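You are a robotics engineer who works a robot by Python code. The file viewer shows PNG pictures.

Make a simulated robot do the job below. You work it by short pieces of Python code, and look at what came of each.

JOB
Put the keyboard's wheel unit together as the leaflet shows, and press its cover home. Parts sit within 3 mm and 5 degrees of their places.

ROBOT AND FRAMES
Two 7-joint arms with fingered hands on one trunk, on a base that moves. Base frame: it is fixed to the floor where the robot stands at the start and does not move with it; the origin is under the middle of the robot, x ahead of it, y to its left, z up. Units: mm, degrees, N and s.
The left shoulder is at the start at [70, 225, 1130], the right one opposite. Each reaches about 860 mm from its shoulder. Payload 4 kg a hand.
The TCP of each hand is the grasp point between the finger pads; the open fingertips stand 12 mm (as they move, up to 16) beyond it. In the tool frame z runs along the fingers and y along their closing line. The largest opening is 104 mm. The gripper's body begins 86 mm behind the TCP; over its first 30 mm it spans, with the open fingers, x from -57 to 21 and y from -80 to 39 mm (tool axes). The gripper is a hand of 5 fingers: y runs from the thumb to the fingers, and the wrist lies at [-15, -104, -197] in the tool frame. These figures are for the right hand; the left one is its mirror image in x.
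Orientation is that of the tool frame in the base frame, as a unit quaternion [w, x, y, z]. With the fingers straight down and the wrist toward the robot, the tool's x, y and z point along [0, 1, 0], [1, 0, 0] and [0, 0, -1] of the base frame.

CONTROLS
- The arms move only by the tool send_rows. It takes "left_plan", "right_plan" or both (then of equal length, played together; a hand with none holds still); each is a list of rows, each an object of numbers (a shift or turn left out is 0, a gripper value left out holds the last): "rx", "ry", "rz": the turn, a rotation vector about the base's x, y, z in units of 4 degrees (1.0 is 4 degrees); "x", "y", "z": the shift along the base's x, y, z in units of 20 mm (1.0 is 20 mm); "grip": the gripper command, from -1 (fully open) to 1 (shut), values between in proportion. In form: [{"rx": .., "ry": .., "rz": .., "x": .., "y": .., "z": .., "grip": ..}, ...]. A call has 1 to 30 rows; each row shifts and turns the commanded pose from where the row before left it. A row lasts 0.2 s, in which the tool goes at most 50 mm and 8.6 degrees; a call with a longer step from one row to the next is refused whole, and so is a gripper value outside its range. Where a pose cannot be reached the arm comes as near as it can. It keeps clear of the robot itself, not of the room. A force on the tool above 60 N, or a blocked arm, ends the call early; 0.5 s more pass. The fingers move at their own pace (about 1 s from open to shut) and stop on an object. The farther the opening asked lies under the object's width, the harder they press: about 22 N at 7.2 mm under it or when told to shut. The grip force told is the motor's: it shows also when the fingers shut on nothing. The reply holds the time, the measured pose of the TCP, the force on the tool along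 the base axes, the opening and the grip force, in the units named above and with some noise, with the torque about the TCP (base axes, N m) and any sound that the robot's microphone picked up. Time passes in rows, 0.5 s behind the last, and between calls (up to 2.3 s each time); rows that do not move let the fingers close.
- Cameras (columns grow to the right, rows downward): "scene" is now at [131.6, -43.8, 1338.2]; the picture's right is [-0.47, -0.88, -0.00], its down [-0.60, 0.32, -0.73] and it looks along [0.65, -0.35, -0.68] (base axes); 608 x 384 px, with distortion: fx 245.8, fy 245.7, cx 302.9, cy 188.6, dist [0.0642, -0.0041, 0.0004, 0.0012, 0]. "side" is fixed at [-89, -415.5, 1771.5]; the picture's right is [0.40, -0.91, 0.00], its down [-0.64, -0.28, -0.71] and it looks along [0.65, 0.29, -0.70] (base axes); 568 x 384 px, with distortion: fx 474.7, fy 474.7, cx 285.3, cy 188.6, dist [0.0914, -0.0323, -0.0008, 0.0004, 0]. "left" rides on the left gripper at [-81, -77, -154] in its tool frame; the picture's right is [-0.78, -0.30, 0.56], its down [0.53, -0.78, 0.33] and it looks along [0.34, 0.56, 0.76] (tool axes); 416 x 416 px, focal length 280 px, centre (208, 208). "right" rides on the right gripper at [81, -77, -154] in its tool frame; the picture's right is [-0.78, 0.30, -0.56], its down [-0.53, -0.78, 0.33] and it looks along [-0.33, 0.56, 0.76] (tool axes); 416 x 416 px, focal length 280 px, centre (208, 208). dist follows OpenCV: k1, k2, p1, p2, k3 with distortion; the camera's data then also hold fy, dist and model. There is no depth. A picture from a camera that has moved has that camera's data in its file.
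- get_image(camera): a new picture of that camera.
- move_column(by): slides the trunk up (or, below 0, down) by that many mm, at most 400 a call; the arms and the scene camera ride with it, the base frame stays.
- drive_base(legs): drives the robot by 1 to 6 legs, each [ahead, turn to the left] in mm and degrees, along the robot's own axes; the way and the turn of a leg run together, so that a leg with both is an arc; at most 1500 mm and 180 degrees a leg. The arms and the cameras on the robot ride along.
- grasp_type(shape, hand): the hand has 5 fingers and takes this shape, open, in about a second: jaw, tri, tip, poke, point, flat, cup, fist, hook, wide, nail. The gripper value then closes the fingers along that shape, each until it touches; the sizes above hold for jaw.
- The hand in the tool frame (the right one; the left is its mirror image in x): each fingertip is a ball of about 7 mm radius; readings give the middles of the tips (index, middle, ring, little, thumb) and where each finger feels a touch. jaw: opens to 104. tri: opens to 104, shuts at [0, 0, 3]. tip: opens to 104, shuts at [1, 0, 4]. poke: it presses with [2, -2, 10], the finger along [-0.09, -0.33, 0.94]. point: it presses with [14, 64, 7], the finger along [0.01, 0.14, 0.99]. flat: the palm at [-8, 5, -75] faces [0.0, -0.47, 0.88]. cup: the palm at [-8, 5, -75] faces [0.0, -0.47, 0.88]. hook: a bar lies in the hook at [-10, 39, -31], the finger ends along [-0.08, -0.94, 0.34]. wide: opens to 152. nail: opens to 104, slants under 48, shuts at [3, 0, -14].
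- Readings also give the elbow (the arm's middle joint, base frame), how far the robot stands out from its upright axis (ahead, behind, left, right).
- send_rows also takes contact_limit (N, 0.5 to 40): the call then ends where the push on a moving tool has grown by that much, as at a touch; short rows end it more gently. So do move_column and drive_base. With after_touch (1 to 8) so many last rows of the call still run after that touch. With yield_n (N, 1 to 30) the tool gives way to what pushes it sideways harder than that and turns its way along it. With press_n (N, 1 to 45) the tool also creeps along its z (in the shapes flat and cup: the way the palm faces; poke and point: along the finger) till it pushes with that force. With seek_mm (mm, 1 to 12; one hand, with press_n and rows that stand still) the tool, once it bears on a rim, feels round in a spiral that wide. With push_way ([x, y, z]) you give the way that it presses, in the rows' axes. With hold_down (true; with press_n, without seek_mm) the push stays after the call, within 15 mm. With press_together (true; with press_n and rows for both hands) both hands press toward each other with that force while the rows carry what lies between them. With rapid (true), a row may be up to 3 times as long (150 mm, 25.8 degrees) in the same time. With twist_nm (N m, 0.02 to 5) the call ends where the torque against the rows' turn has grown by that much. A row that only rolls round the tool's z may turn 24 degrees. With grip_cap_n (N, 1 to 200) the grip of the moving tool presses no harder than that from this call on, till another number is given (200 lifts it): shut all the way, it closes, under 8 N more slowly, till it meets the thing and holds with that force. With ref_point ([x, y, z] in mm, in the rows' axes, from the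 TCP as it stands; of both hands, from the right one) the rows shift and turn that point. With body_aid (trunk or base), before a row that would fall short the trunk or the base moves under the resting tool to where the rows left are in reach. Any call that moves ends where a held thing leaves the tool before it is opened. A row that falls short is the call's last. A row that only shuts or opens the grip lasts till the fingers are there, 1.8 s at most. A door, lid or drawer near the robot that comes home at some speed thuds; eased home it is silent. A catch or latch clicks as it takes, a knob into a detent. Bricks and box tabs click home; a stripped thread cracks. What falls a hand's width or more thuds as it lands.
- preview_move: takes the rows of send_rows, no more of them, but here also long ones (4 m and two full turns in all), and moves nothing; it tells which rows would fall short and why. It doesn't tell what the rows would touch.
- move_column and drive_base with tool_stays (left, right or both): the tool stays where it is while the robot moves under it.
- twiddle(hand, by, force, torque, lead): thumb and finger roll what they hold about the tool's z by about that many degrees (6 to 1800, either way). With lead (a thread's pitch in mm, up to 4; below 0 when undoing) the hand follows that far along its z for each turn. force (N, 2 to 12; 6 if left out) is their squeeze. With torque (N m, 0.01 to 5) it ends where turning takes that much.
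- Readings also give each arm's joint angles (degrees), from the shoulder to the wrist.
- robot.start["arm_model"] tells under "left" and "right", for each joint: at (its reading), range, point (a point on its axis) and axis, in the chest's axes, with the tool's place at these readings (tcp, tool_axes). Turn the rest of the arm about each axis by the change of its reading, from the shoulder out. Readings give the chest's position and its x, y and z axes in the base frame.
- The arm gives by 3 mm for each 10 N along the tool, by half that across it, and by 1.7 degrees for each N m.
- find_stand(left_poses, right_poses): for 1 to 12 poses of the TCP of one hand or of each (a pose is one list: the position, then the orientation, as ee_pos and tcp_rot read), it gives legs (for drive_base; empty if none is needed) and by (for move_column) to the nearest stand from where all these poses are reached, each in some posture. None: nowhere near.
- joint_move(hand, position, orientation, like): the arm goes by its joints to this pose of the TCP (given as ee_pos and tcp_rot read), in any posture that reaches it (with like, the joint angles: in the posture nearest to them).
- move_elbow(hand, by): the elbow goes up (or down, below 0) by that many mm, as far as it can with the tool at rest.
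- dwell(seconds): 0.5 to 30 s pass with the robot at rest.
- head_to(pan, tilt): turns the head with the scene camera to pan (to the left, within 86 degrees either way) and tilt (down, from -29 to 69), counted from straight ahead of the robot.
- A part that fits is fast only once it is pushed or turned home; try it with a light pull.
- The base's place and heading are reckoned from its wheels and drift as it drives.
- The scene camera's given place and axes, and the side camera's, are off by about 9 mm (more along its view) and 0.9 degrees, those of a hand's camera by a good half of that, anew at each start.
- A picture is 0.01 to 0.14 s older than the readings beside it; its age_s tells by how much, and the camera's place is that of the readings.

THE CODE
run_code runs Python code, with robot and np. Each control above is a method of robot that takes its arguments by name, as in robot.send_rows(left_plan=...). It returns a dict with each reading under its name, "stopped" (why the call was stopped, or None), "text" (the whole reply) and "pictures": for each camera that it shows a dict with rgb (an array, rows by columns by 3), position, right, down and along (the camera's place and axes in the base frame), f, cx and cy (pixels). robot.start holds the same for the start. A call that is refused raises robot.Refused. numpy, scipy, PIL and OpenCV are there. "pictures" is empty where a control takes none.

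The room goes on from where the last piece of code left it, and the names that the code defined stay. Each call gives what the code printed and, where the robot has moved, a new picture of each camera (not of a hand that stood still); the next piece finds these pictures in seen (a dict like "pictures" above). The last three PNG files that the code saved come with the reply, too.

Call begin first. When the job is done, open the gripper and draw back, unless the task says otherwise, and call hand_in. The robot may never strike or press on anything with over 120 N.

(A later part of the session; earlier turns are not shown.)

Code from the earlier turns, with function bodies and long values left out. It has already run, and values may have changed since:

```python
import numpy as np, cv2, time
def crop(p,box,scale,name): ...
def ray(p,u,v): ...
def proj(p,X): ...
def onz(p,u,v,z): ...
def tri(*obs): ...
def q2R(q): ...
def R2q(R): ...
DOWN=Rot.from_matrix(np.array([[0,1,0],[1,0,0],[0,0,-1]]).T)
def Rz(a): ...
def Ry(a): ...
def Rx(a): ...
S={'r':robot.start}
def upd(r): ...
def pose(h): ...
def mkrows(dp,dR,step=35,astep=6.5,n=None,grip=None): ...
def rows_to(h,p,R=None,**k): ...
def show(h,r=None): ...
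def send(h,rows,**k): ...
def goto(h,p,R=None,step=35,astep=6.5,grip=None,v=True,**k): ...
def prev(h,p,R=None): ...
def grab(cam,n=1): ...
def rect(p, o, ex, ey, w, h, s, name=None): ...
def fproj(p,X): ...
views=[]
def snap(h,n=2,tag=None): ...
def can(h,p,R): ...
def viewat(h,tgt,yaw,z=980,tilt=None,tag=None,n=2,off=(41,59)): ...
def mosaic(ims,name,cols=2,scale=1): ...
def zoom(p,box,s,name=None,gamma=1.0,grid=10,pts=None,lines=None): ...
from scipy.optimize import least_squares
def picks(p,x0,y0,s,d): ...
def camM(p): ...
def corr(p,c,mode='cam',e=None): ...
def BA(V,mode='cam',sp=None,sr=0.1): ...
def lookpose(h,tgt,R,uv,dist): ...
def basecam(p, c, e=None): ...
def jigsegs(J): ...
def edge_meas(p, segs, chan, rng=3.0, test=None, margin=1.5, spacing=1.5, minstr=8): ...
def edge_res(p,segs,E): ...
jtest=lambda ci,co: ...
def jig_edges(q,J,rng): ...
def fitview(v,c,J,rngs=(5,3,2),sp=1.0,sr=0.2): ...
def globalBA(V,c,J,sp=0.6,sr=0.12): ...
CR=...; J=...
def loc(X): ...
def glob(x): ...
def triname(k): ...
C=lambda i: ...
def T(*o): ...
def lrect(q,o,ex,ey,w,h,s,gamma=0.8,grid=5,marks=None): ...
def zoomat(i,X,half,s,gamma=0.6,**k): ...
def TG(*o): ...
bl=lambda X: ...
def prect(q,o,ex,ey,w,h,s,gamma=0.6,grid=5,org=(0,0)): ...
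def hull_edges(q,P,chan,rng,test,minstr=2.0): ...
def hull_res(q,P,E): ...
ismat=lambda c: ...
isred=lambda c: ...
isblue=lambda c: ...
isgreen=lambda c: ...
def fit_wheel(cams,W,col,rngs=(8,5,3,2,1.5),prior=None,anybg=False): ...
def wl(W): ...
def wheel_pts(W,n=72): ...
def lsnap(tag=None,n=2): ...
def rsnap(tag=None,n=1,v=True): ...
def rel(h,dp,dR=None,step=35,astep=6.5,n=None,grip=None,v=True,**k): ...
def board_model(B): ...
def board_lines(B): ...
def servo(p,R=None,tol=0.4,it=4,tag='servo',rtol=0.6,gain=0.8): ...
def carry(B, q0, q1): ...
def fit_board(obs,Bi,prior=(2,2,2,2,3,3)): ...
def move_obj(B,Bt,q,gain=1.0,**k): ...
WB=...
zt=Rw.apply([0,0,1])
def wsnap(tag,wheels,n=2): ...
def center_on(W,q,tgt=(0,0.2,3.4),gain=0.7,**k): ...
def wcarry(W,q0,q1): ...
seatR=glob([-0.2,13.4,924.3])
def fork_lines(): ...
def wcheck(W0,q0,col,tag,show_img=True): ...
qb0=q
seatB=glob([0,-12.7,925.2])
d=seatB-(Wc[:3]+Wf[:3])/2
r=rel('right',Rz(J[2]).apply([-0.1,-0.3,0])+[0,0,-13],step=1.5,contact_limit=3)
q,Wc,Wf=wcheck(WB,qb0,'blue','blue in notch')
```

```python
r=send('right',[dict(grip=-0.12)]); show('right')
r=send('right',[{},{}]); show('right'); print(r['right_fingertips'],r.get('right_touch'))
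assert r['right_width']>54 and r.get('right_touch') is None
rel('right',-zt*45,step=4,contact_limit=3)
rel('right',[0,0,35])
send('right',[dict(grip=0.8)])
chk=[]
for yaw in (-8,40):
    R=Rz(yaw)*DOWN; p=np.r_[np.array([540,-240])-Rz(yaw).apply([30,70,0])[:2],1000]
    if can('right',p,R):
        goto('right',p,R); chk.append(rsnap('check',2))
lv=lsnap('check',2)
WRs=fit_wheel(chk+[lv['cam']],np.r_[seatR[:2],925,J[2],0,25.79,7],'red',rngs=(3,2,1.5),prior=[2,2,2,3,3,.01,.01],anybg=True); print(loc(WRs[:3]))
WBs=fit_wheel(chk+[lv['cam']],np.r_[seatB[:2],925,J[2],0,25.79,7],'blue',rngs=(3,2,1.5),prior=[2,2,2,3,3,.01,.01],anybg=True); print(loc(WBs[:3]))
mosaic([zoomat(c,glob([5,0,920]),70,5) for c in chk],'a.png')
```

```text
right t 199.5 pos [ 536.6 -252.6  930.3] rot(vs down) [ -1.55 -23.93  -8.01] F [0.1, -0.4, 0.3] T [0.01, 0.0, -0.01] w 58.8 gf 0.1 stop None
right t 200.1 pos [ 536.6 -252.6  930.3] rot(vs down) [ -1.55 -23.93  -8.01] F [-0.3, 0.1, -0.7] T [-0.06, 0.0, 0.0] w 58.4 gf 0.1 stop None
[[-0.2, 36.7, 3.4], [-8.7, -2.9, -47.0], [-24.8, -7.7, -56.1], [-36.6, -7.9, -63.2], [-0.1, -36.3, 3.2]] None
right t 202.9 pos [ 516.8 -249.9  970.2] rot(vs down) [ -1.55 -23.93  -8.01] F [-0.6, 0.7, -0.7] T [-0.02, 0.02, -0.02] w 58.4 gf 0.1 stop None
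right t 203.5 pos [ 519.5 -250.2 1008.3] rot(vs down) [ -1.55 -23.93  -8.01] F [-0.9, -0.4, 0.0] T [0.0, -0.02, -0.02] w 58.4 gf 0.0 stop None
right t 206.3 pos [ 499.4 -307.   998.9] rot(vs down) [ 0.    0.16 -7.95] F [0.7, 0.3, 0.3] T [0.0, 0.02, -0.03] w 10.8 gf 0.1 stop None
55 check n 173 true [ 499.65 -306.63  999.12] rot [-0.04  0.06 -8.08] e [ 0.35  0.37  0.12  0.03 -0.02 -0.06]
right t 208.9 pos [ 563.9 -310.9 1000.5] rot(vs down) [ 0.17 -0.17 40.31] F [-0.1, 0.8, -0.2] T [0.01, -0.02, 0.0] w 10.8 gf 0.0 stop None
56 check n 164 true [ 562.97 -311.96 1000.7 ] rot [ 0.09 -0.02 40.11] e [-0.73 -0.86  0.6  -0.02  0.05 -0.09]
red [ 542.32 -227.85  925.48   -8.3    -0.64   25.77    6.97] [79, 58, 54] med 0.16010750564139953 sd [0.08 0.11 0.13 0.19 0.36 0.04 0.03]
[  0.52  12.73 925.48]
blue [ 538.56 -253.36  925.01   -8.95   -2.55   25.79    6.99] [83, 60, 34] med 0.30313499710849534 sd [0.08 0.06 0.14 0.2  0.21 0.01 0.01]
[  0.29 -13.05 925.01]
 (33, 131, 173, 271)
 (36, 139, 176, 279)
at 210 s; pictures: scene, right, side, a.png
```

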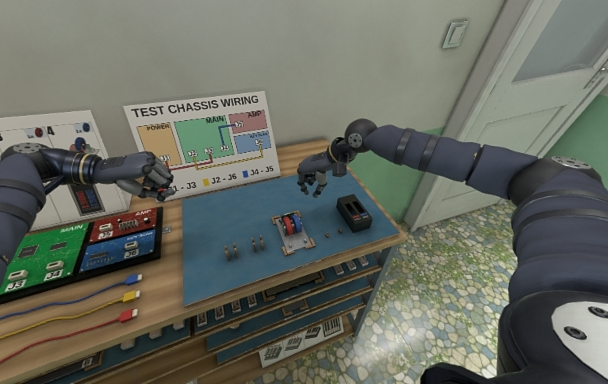

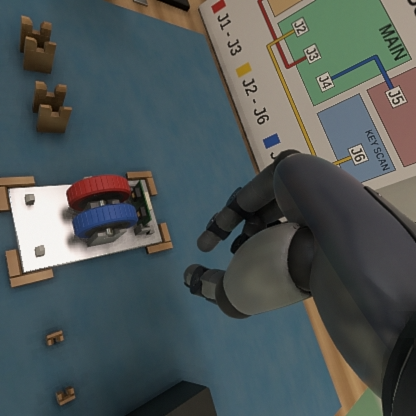

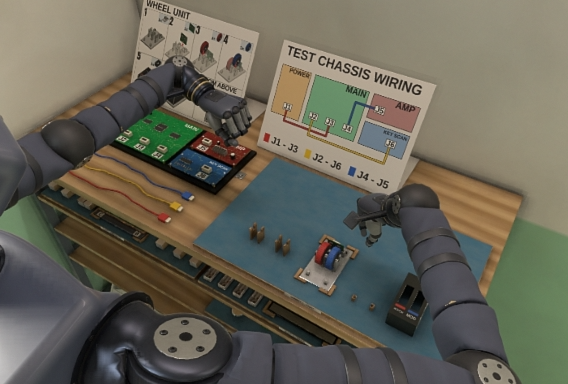

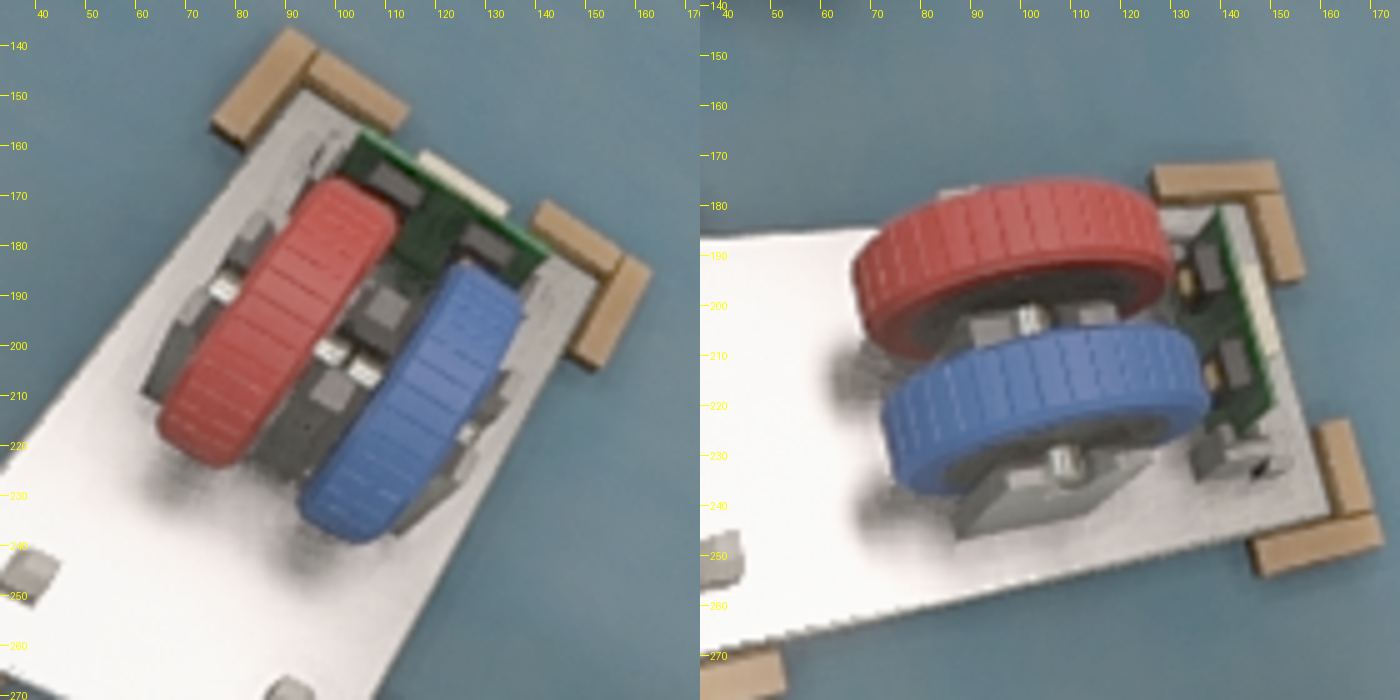

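```python
cv=[]
for yaw,off in ((82,(15,45)),(45,(15,60)),(-8,(35,75))):
    R=Rz(yaw)*DOWN; p=np.r_[np.array([520,-440])-Rz(yaw).apply([off[0],off[1],0])[:2],1030]
    if can('right',p,R):
        goto('right',p,R); cv.append(rsnap('cover',3)); print(S['r']['right_joint angles'])
mosaic([(255*(c['rgb']/255.)**.6).astype(np.uint8) for c in cv],'a.png',2,1.8)
```

```text
right t 211.7 pos [ 562.4 -462.2 1029.9] rot(vs down) [-0.18 -0.18 82.09] F [-0.2, 0.3, -0.8] T [-0.02, 0.0, -0.01] w 10.8 gf 0.2 stop None
57 cover n 95 true [ 561.69 -461.4  1029.25] rot [-0.29  0.13 82.01] e [-0.41 -0.3   1.15  0.07  0.01  0.03]
[72.5, 56.6, -64.7, 48.3, 112.7, -92.6, -91.3]
right t 213.7 pos [ 551.5 -493.  1032. ] rot(vs down) [ 0.33  0.   44.82] F [-0.1, 0.8, -0.7] T [-0.03, -0.01, 0.0] w 10.8 gf 0.0 stop None
58 cover n 63 true [ 551.05 -492.14 1031.9 ] rot [ 0.44 -0.07 45.  ] e [-0.45  1.06 -0.1   0.02  0.02  0.02]
[67.3, 72.7, -66.5, 69.8, 113.4, -66.4, -55.7]
right t 216.5 pos [ 474.2 -508.4 1030.4] rot(vs down) [-0.24 -0.24 -7.87] F [-0.4, 0.6, -0.5] T [0.04, -0.03, -0.03] w 10.8 gf 0.1 stop None
59 cover n 0 true [ 474.4 -508.1 1030.6] rot [-0.41 -0.41 -7.87] e [0. 0. 0. 0. 0. 0.]
[60.1, 94.8, -70.2, 106.9, 71.9, -45.7, 28.8]
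at 217 s; pictures: scene, right, side, a.png
```

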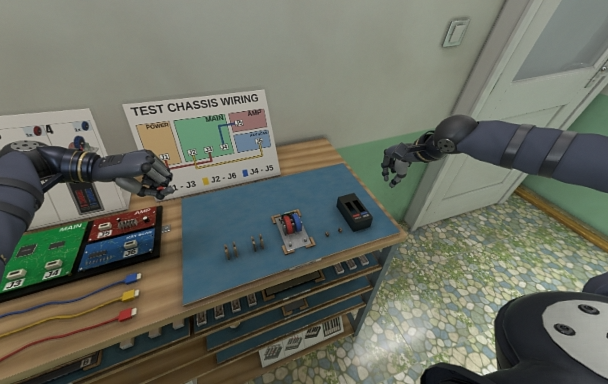

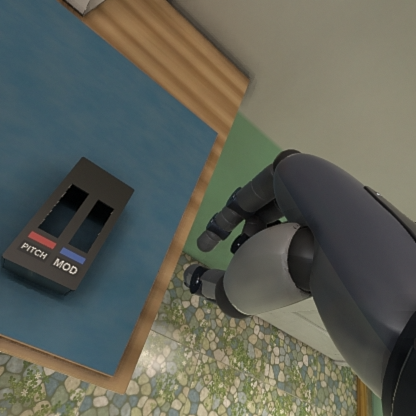

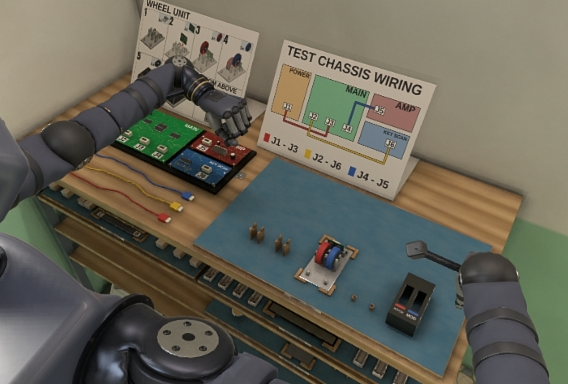

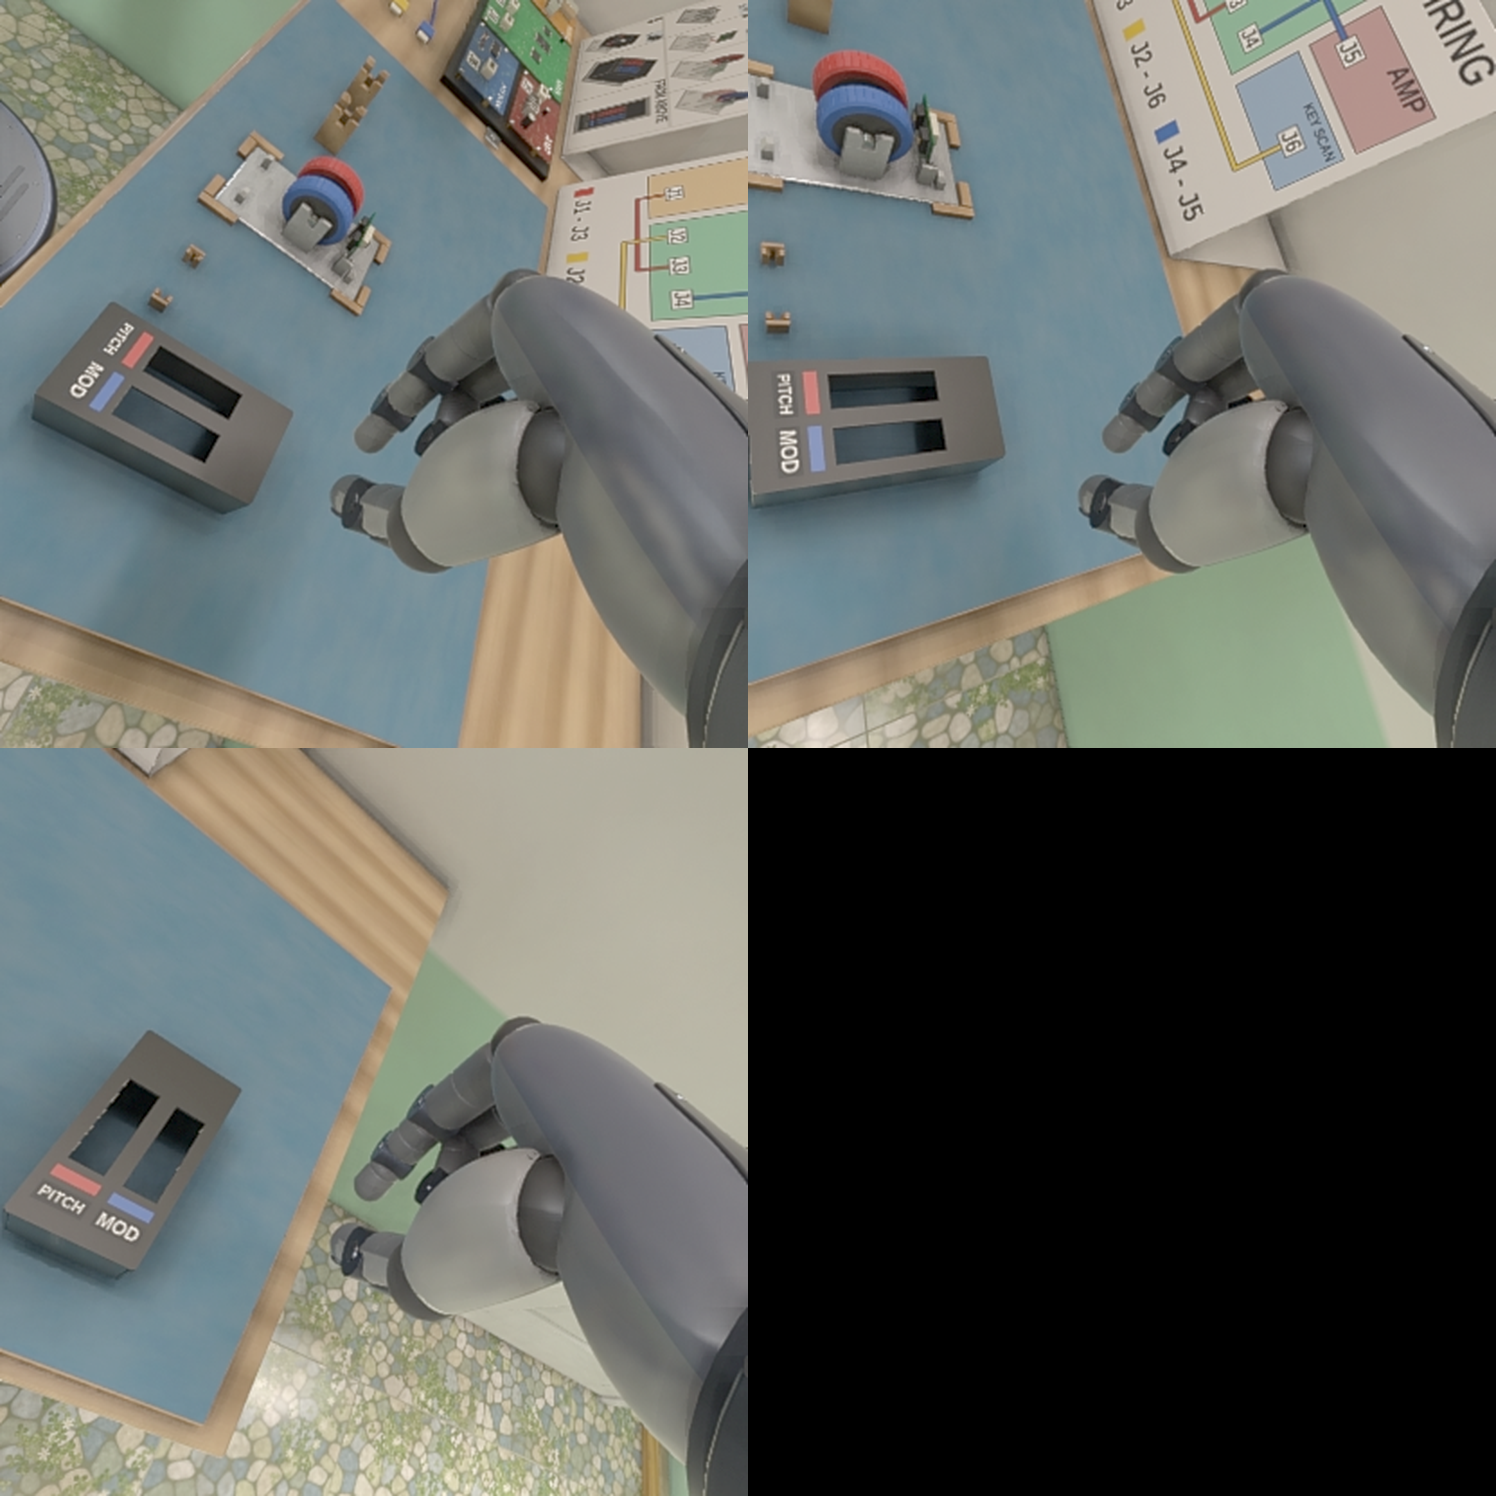

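```python
def cover_R(K): return Rz(K[3])*Ry(K[4])*Rx(K[5])
def cover_pts(K):
    # K: top centre xyz, yaw,pitch,roll, half length, half width, height
    a,b,h=K[6:9]
    P=np.array([[su*a,sv*b,z] for z in (0,-h) for su,sv in ((1,1),(1,-1),(-1,-1),(-1,1))])
    return K[:3]+cover_R(K).apply(P)
def cover_lines(K):
    P=cover_pts(K); return [P[[0,1,2,3,0]],P[[4,5,6,7,4]]]+[P[[i,i+4]] for i in range(4)]
ctest=lambda ci,co: ismat(co) and ci[2]<0.8*co[2] and ci[2]-ci[0]<0.5*(co[2]-co[0])
def fit_cover(cams,K,prior,rngs=(8,5,3,2,1.5),test=ctest):
    K=np.array(K,float); K0=K.copy(); prior=np.array(prior,float)
    for rng in rngs:
        P=cover_pts(K); Es=[hull_edges(q,P,-q['rgb'][...,2].astype(float),rng,test,minstr=4) for q in cams]
        f=lambda w:np.concatenate([hull_res(q,cover_pts(w),E)/0.5 for q,E in zip(cams,Es)]+[(w-K0)/prior])
        s=least_squares(f,K,loss='soft_l1',f_scale=1); K=s.x
    print('cover',K,[len(E) for E in Es],'med',np.median(np.abs(s.fun))*.5,'sd',np.sqrt(np.diag(np.linalg.inv(s.jac.T@s.jac))))
    return K
cs=[tri((cv[0],110/1.8,302/1.8),(cv[2],6/1.8,(1211-748)/1.8)),tri((cv[0],294/1.8,411/1.8),(cv[1],(987-748)/1.8,356/1.8),(cv[2],150/1.8,(1030-748)/1.8)),
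    tri((cv[0],250/1.8,503/1.8),(cv[1],(1005-748)/1.8,455/1.8),(cv[2],242/1.8,(1089-748)/1.8)),tri((cv[0],33/1.8,396/1.8),(cv[2],135/1.8,(1270-748)/1.8))]
for c in cs: print(c)
cc=np.mean([c[0] for c in cs],0); d=cs[1][0]-cs[0][0]+cs[2][0]-cs[3][0]
K=np.r_[cc,np.degrees(np.arctan2(d[1],d[0])),0,0,np.linalg.norm(d)/4,np.linalg.norm(cs[1][0]-cs[2][0])/2,cc[2]-893.5]; print(K)
K=fit_cover(cv[:2]+[C(i) for i in (8,9,10,11,12,14,2,0,7)],K,[5,5,5,5,.05,.05,5,5,5],rngs=(4,3,2,1.5))
print(loc(K[:3]))
mosaic([zoomat(c,K[:3]-[0,0,20],90,4,0.55,lines=cover_lines(K)) for c in (cv[0],cv[2],C(11),C(8))],'a.png')
ex=Rz(K[3]).apply([0,-1,0]);ey=Rz(K[3]).apply([-1,0,0])
mosaic([prect(c,K[:3]-ex*35-ey*60,ex,ey,70,120,7,0.55,org=(-35,-60)) for c in cv],'b.png',3)
```

```text
(array([ 452.96, -396.81,  936.6 ]), [0.22, 0.22])
(array([ 560.25, -411.11,  938.51]), [0.23, 0.36, 0.17])
(array([ 552.75, -466.79,  937.85]), [0.58, 0.43, 0.74])
(array([ 445.83, -452.82,  933.67]), [0.78, 0.78])
[ 502.95 -431.88  936.66   -7.52    0.      0.     54.04   28.09   43.16]
cover [ 503.43 -432.03  936.32   -7.87    0.16    0.04   54.79   28.69   42.87] [186, 98, 98, 62, 82, 140, 74, 137, 72, 84, 42] med 0.2038668558911626 sd [0.04 0.03 0.06 0.04 0.06 0.06 0.04 0.03 0.1 ]
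[ -10.03 -194.85  936.32]
 (5, 140, 185, 320)
 (-15, 134, 165, 314)
 (132, 226, 312, 406)
 (124, 107, 304, 287)
at 217 s; pictures: a.png, b.png
```

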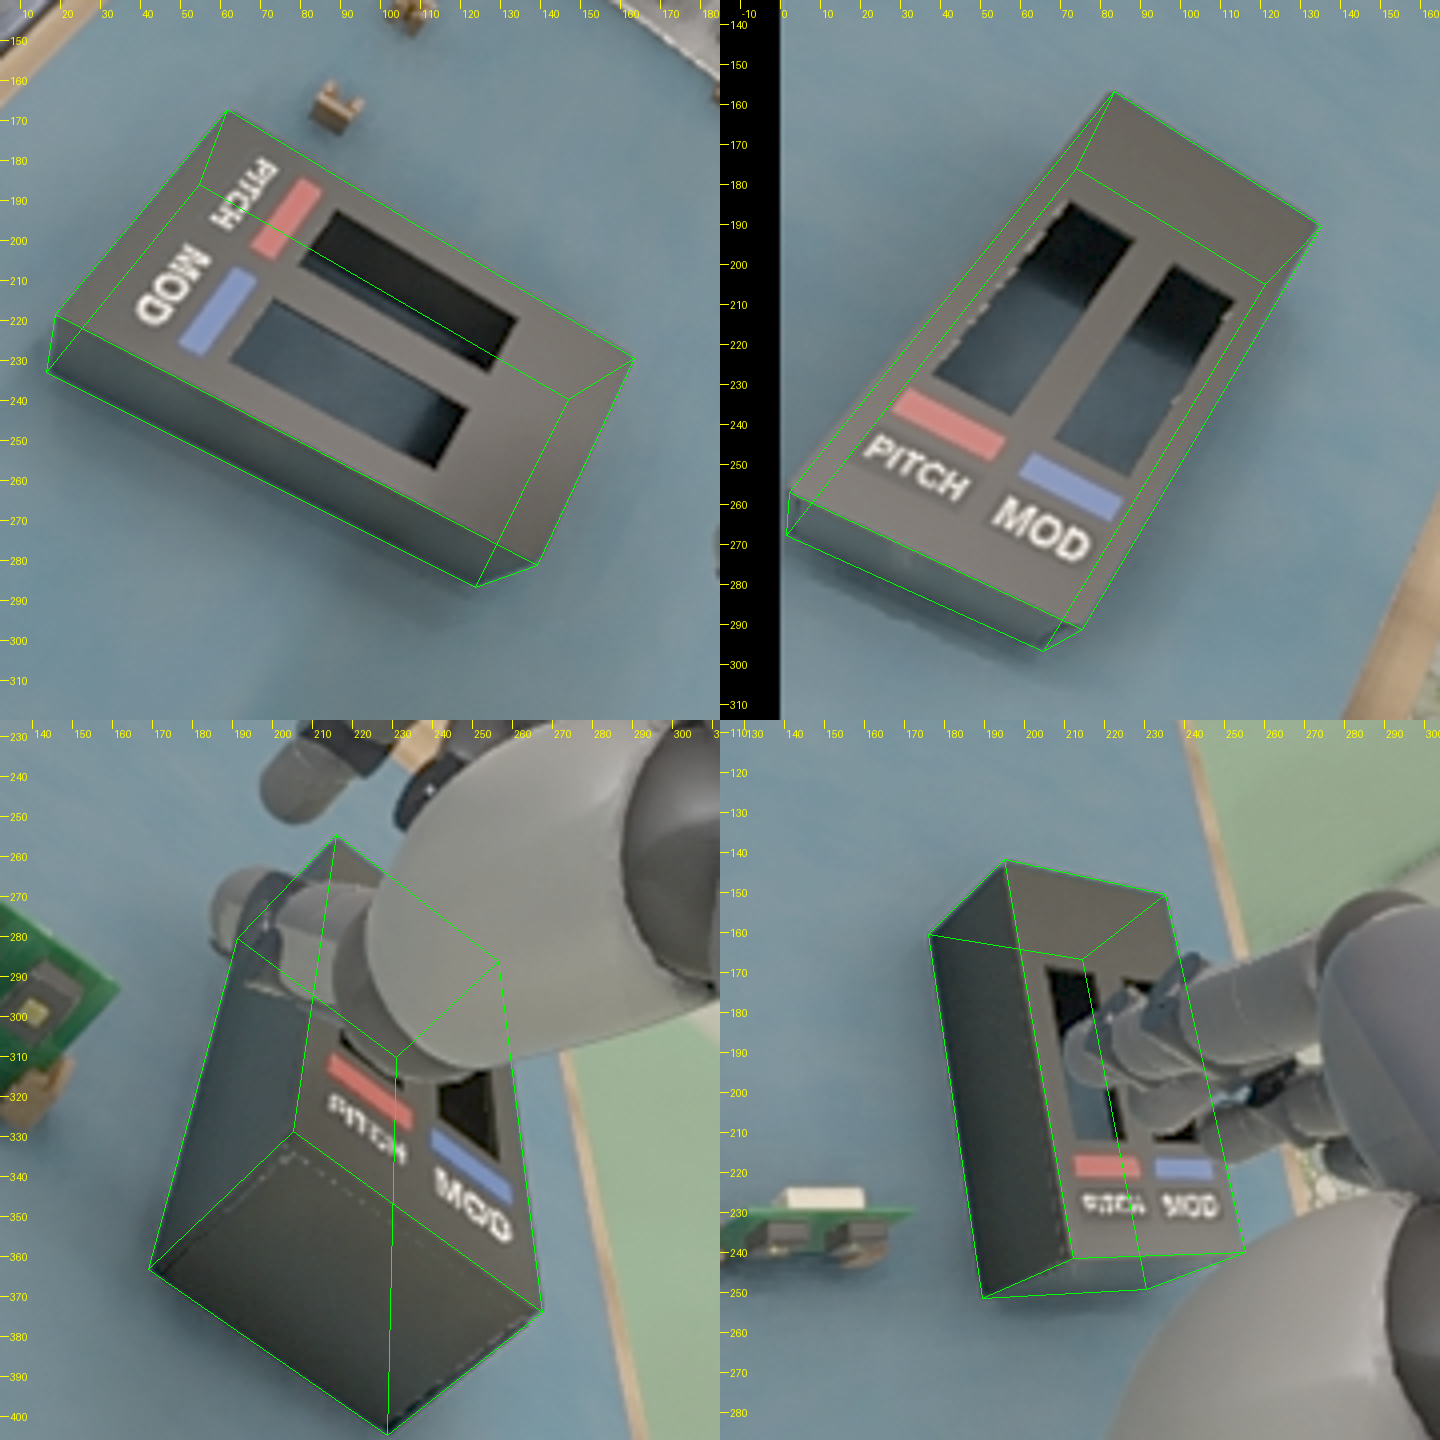

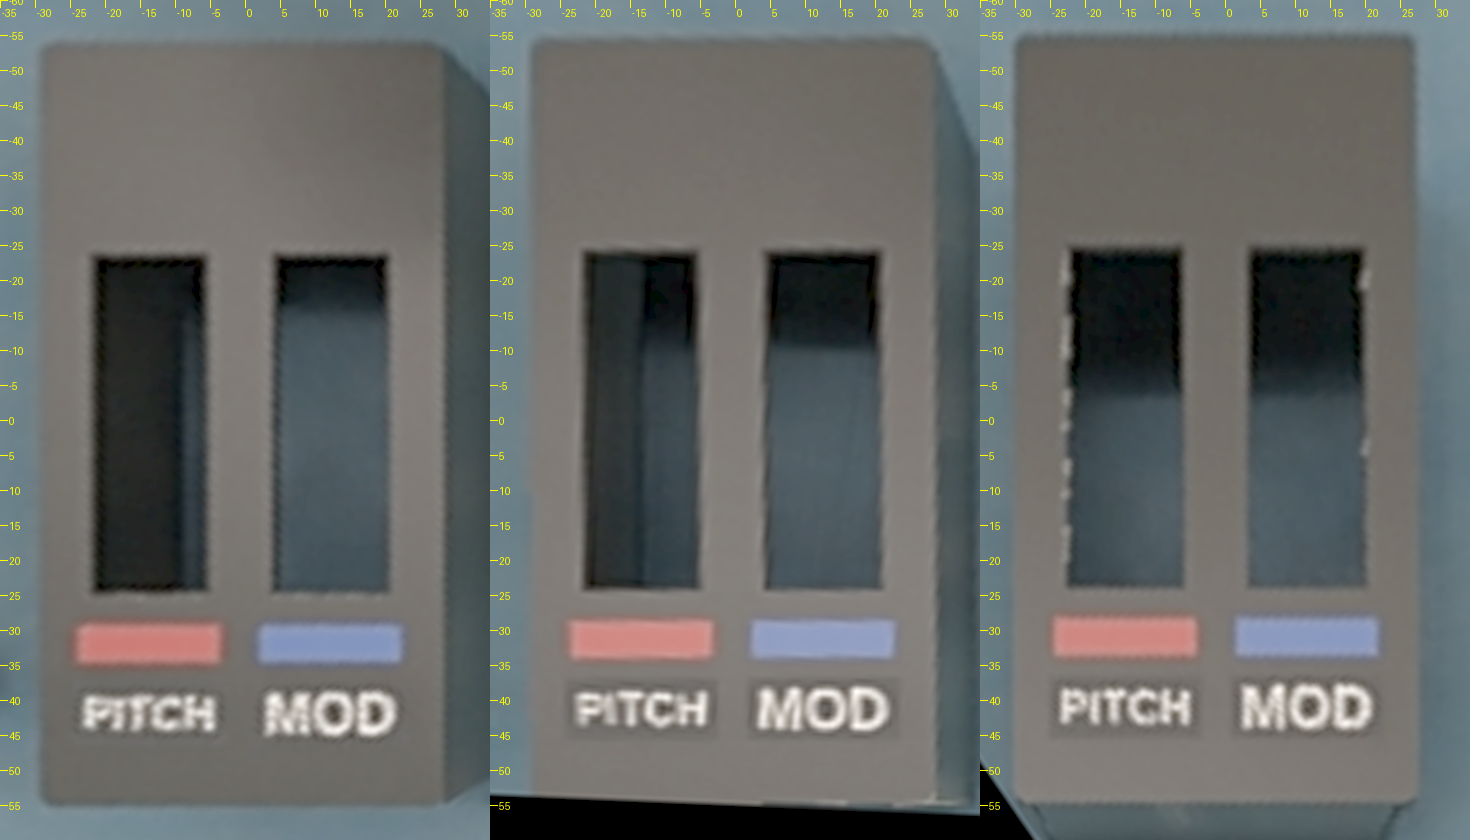

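```python
Rc=Rz(K[3]+90)*DOWN
r=upd(robot.grasp_type(shape='tri',hand='right')); print(r['right_fingertips'],r['right_width'])
send('right',[dict(grip=-0.45)],grip_cap_n=200); r=send('right',[{},{}]); print(r['right_fingertips'],r['right_width'])
gC=K[:3]+[0,0,-12.5]+Rc.apply([2,0,0])
print(gC)
if can('right',gC+[0,0,70],Rc):
    goto('right',gC+[0,0,70],Rc); print(S['r']['right_joint angles'],S['r']['right_elbow'])
print(can('right',gC,Rc),can('right',glob([0,0,1000]),Rc),can('right',glob([0,0,922]),Rc))
q=rsnap('above cover',2)
zoom(q,(0,0,416,416),3,'a.png',0.6,grid=20,lines=cover_lines(K));
```

```text
[[7.8, 57.1, 3.1], [-9.8, 53.7, 5.0], [-25.7, -7.2, -54.4], [-36.9, -9.0, -62.0], [0.6, -56.8, 2.0]] 97.5
[[8.8, 45.6, 3.9], [-8.3, 45.1, 4.3], [-25.1, -6.4, -55.0], [-36.6, -7.9, -62.1], [-0.1, -44.9, 2.2]] 77.3
[ 501.45 -431.76  923.82]
right t 222.8 pos [ 502.4 -431.4  993.5] rot(vs down) [-0.35  0.35 82.09] F [-0.3, -0.1, 0.7] T [0.02, 0.01, -0.04] w 77.3 gf 0.1 stop None
[64.9, 69.7, -69.4, 73.2, 119.3, -79.6, -85.0] [195.6, -526.8, 1224.3]
True True True
60 above cover n 59 true [ 501.22 -432.05  993.3 ] rot [-0.41  0.4  81.91] e [-0.98 -0.35 -0.2  -0.07 -0.    0.05]
at 223 s; pictures: scene, right, side, a.png
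```

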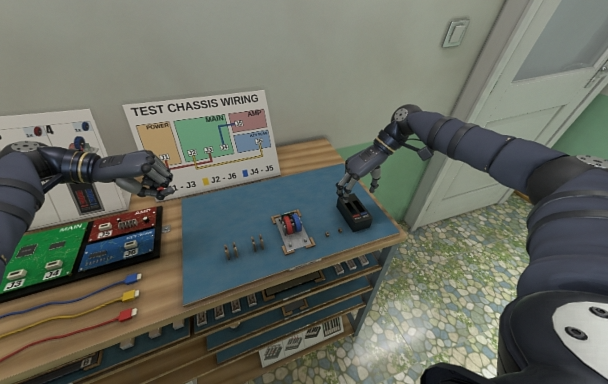

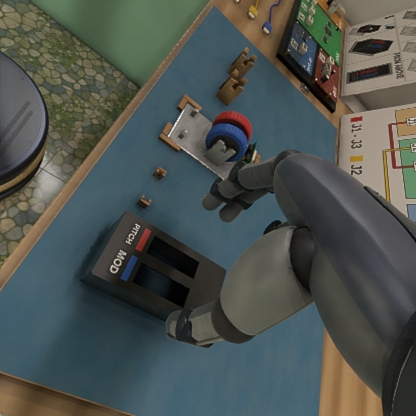

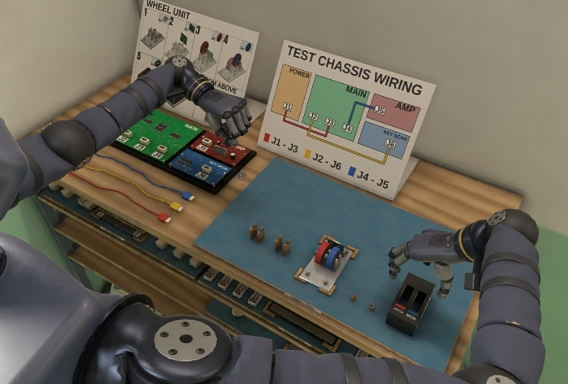

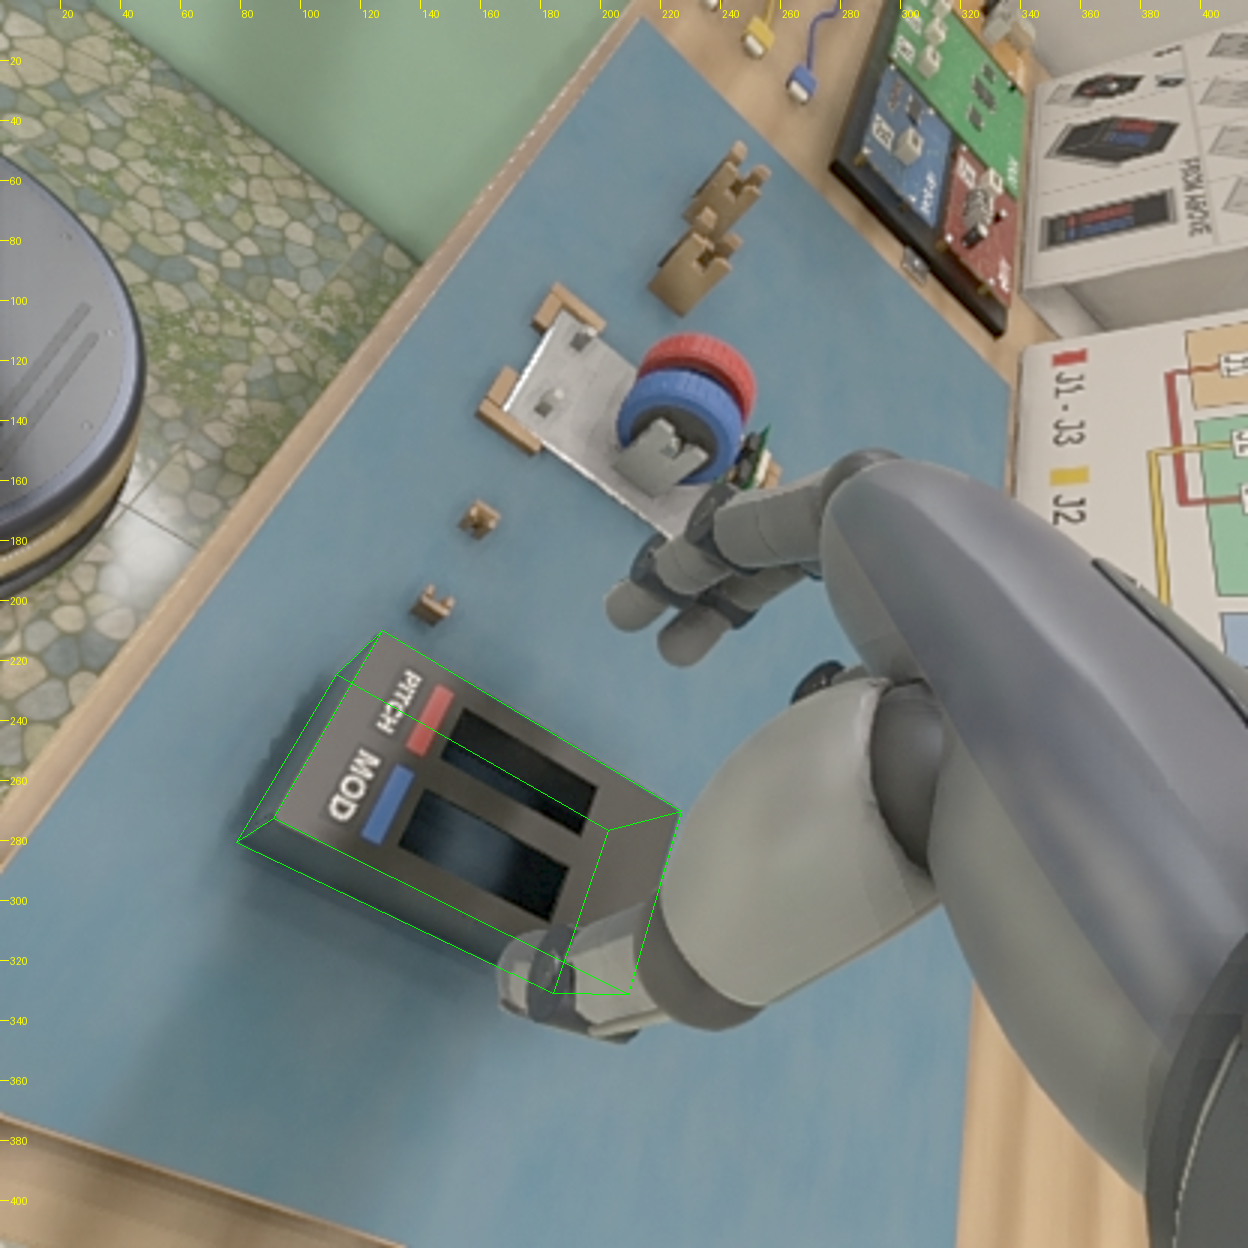

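```python
gC=K[:3]+[0,0,-12.5]
rel('right',gC+[0,0,28]-q['tcp_true'],step=12)
rel('right',[0,0,-28],step=4,contact_limit=3)
def csnap(tag,K,n=2):
    v=snap('right',n,tag); e=np.zeros(6); P=cover_pts(K)
    for rng in (4,2,1.5):
        c=basecam(v,CR,e); E=jig_edges(c,J,rng); segs=jigsegs(J)
        Ew=hull_edges(c,P,-v['rgb'][...,2].astype(float),rng,ctest,minstr=4)
        def f(e):
            c=basecam(v,CR,e)
            return np.concatenate([edge_res(c,segs,E)/0.6,hull_res(c,P,Ew)/0.8,e/np.array([.8]*3+[.15]*3)])
        e=least_squares(f,e,loss='soft_l1',f_scale=1).x
    v['e']=e; v['E']=E; v['cam']=c=basecam(v,CR,e)
    print(len(views)-1,tag,len(E),len(Ew),'true',c['tcp_true'],'rot',np.degrees((c['R_true']*Rc.inv()).as_rotvec()),'e',e,'cover in tool',c['R_true'].inv().apply(K[:3]-c['tcp_true']))
    return c
qc0=csnap('cover pre',K)
zoom(qc0,(60,140,300,380),5,'a.png',0.55,lines=cover_lines(K));
```

```text
right t 224.6 pos [ 503.5 -432.5  952.1] rot(vs down) [-0.35  0.35 81.85] F [-0.1, 0.5, 0.1] T [0.01, -0.01, -0.03] w 77.3 gf 0.1 stop None
right t 226.4 pos [ 503.4 -431.6  923.9] rot(vs down) [-0.35  0.35 81.85] F [-0.4, 0.2, -0.3] T [-0.02, -0.02, 0.0] w 77.3 gf 0.2 stop None
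61 cover pre 62 83 true [ 503.19 -432.84  923.8 ] rot [-0.5   0.01 -0.29] e [-0.21 -1.34 -0.2  -0.04 -0.02 -0.01] cover in tool [ -0.14   0.72 -12.53]
at 227 s; pictures: scene, right, side, a.png
```

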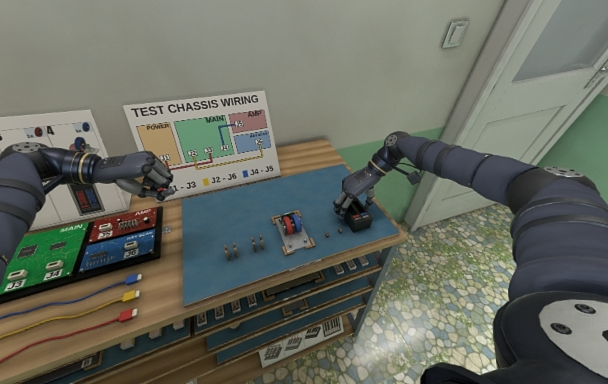

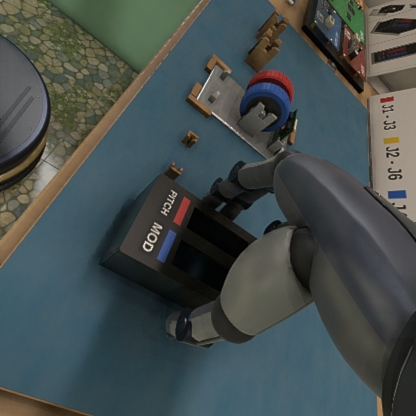

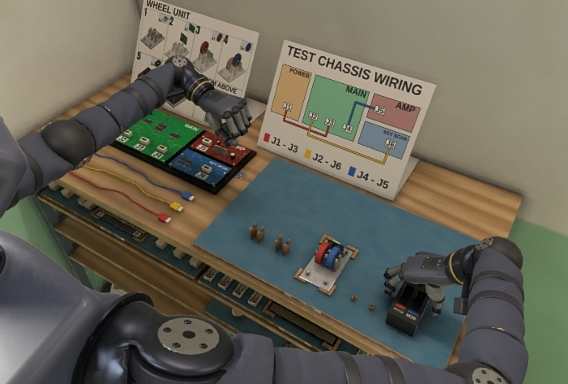

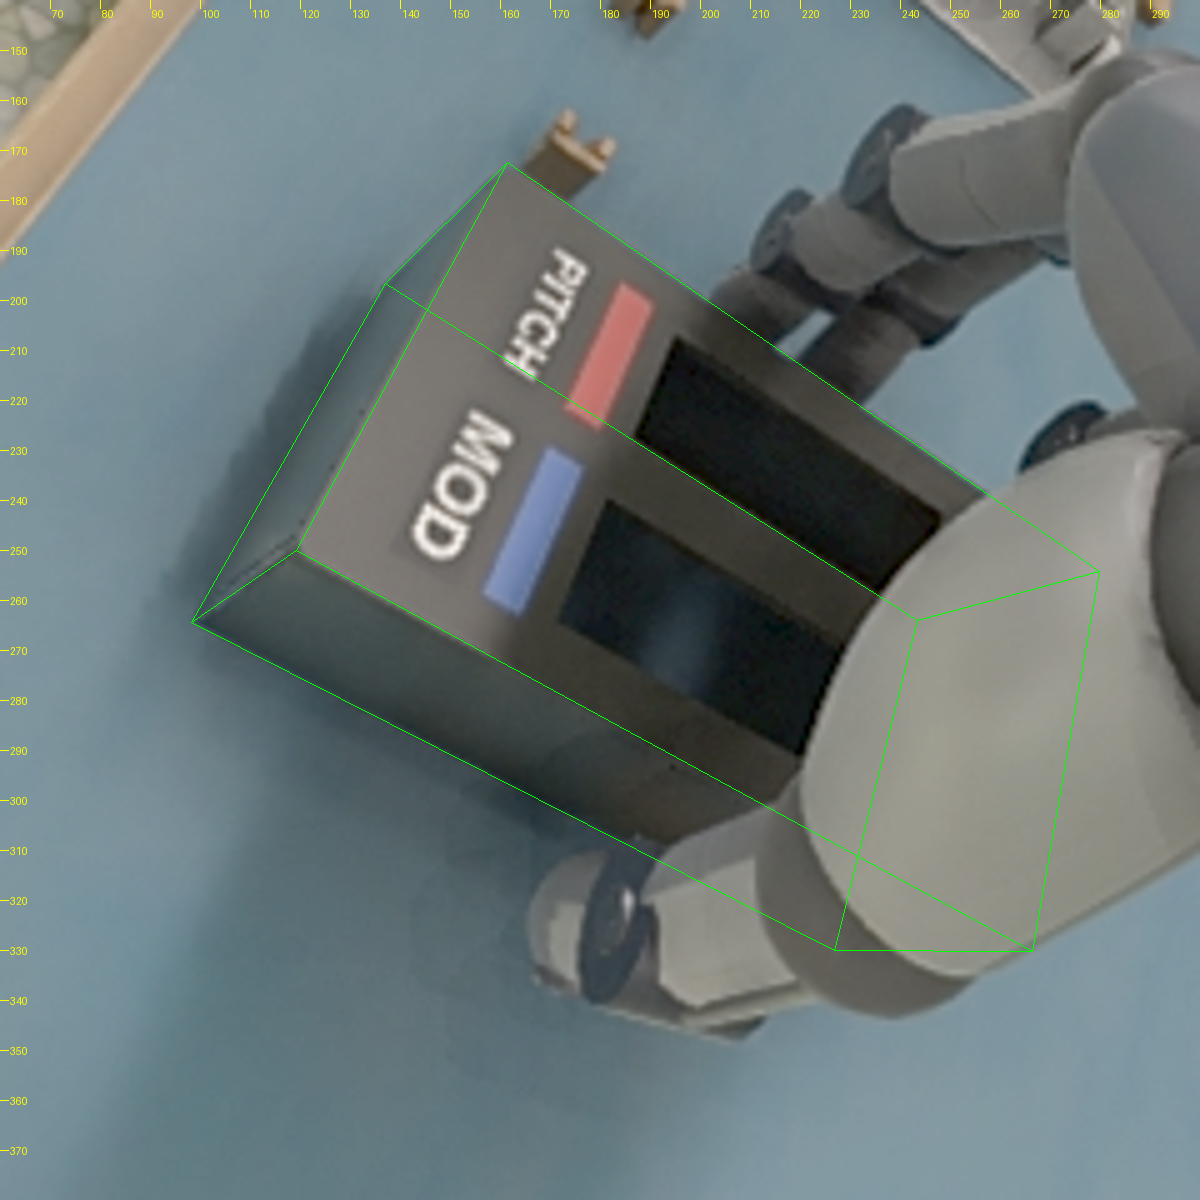

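```python
def cover_segs(K):
    a,b,h=K[6:9]; R=cover_R(K); segs=[]; kinds=[]
    def add(A,B,n,k): segs.append((K[:3]+R.apply(A),K[:3]+R.apply(B),R.apply(n))); kinds.append(k)
    for s,k in ((1,'red'),(-1,'blue')):
        u0,u1,v0,v1=-34.3,-28.9,s*13.2-10.2,s*13.2+10.2
        add([u0,v0,0],[u0,v1,0],[-1,0,0],k);add([u1,v0,0],[u1,v1,0],[1,0,0],k);add([u0,v0,0],[u1,v0,0],[0,-1,0],k);add([u0,v1,0],[u1,v1,0],[0,1,0],k)
    add([-a,b,0],[-22,b,0],[0,1,0],'sil'); add([-a,b,0],[-a,b,-h],[0,1,0],'sil'); add([-a,b,-h],[-a,-b,-h],[-1,0,0],'sil'); add([-a,-b,-h],[-5,-b,-h],[0,-1,0],'sil')
    return segs,kinds
def cover_edges(q,K,rng,use_sil=True):
    segs,kinds=cover_segs(K); out=[]
    im=q['rgb'].astype(float)
    for k,ch,test in (('red',im[...,0],None),('blue',im[...,2],None),('sil',-im[...,2],ctest)):
        if k=='sil' and not use_sil: continue
        idx=[i for i,kk in enumerate(kinds) if kk==k]
        E=edge_meas(q,[segs[i] for i in idx],ch,rng,test,minstr=4)
        if len(E): E[:,0]=np.array(idx)[E[:,0].astype(int)]; out.append(E)
    return np.concatenate(out)
E0=cover_edges(qc0,K,2.5); r0=edge_res(qc0,cover_segs(K)[0],E0)
cbias=np.array([np.median(r0[E0[:,0]==i]) if (E0[:,0]==i).any() else 0 for i in range(12)]); print(cbias,[int((E0[:,0]==i).sum()) for i in range(12)])
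def kcarry(K,q0,q1): return np.r_[carry(K[:6],q0,q1),K[6:]]
def track_cover(q,Kg,prior=(1.5,1.5,1.5,1.5,2,1.5),rngs=(3,2,1.5),use_sil=True):
    Kf=Kg.copy()
    for rng in rngs:
        E=cover_edges(q,Kf,rng+0.5,use_sil)
        f=lambda w:np.r_[(edge_res(q,cover_segs(np.r_[w,Kg[6:]])[0],E)-cbias[E[:,0].astype(int)])/0.4,(w-Kg[:6])/np.array(prior)]
        s=least_squares(f,Kf[:6],loss='soft_l1',f_scale=1); Kf=np.r_[s.x,Kg[6:]]
    print('track: n',[int((E[:,0]==i).sum()) for i in range(12)],'med',round(np.median(np.abs(s.fun))*.4,2),'shift',Kf[:6]-Kg[:6],'sd',np.sqrt(np.diag(np.linalg.inv(s.jac.T@s.jac))))
    return Kf
track_cover(qc0,K)
r=send('right',[dict(grip=0.2)],grip_cap_n=7); show('right')
r=send('right',[{},{},{}],grip_cap_n=14); show('right'); print(r['right_fingertips'],r.get('right_touch'))
q=rsnap('cover gripped',2)
Kg=track_cover(q,kcarry(K,qc0,q))
zoom(q,(60,140,300,380),5,'a.png',0.55,lines=cover_lines(Kg));
```

```text
[-0.1   0.3   0.05  0.2   0.    0.3   0.9  -0.4   0.   -0.25  0.    0.  ] [17, 17, 4, 4, 20, 20, 5, 4, 23, 6, 0, 37]
track: n [17, 17, 4, 4, 20, 20, 5, 4, 23, 6, 0, 35] med 0.01 shift [ 0.05  0.04 -0.05  0.01 -0.07  0.01] sd [0.08 0.11 0.34 0.1  0.46 0.13]
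right t 228.2 pos [ 503.4 -431.7  923.9] rot(vs down) [-0.35  0.35 81.85] F [0.2, 0.6, -0.5] T [-0.02, 0.04, -0.02] w 53.2 gf 7.0 stop None
right t 228.9 pos [ 503.4 -431.6  923.9] rot(vs down) [-0.35  0.35 81.85] F [-0.5, -0.4, -0.3] T [0.0, -0.02, 0.01] w 51.4 gf 14.0 stop None
[[8.0, 33.5, 4.1], [-8.2, 32.5, 4.3], [-24.5, -4.9, -64.7], [-36.9, -6.5, -69.9], [0.2, -35.1, 3.4]] [[8.1, 27.9, 4.0], [-8.3, 27.8, 3.9], None, None, [0.5, -30.8, 2.9]]
62 cover gripped n 65 true [ 503.26 -432.72  923.63] rot [-0.43  0.31 81.84] e [-0.14 -1.12 -0.27 -0.03 -0.08 -0.01]
track: n [17, 17, 4, 4, 21, 20, 5, 4, 23, 5, 0, 31] med 0.01 shift [-0.37 -2.09  0.02 -0.86  0.3  -0.08] sd [0.08 0.11 0.37 0.1  0.49 0.13]
at 229 s; pictures: scene, right, side, a.png
```

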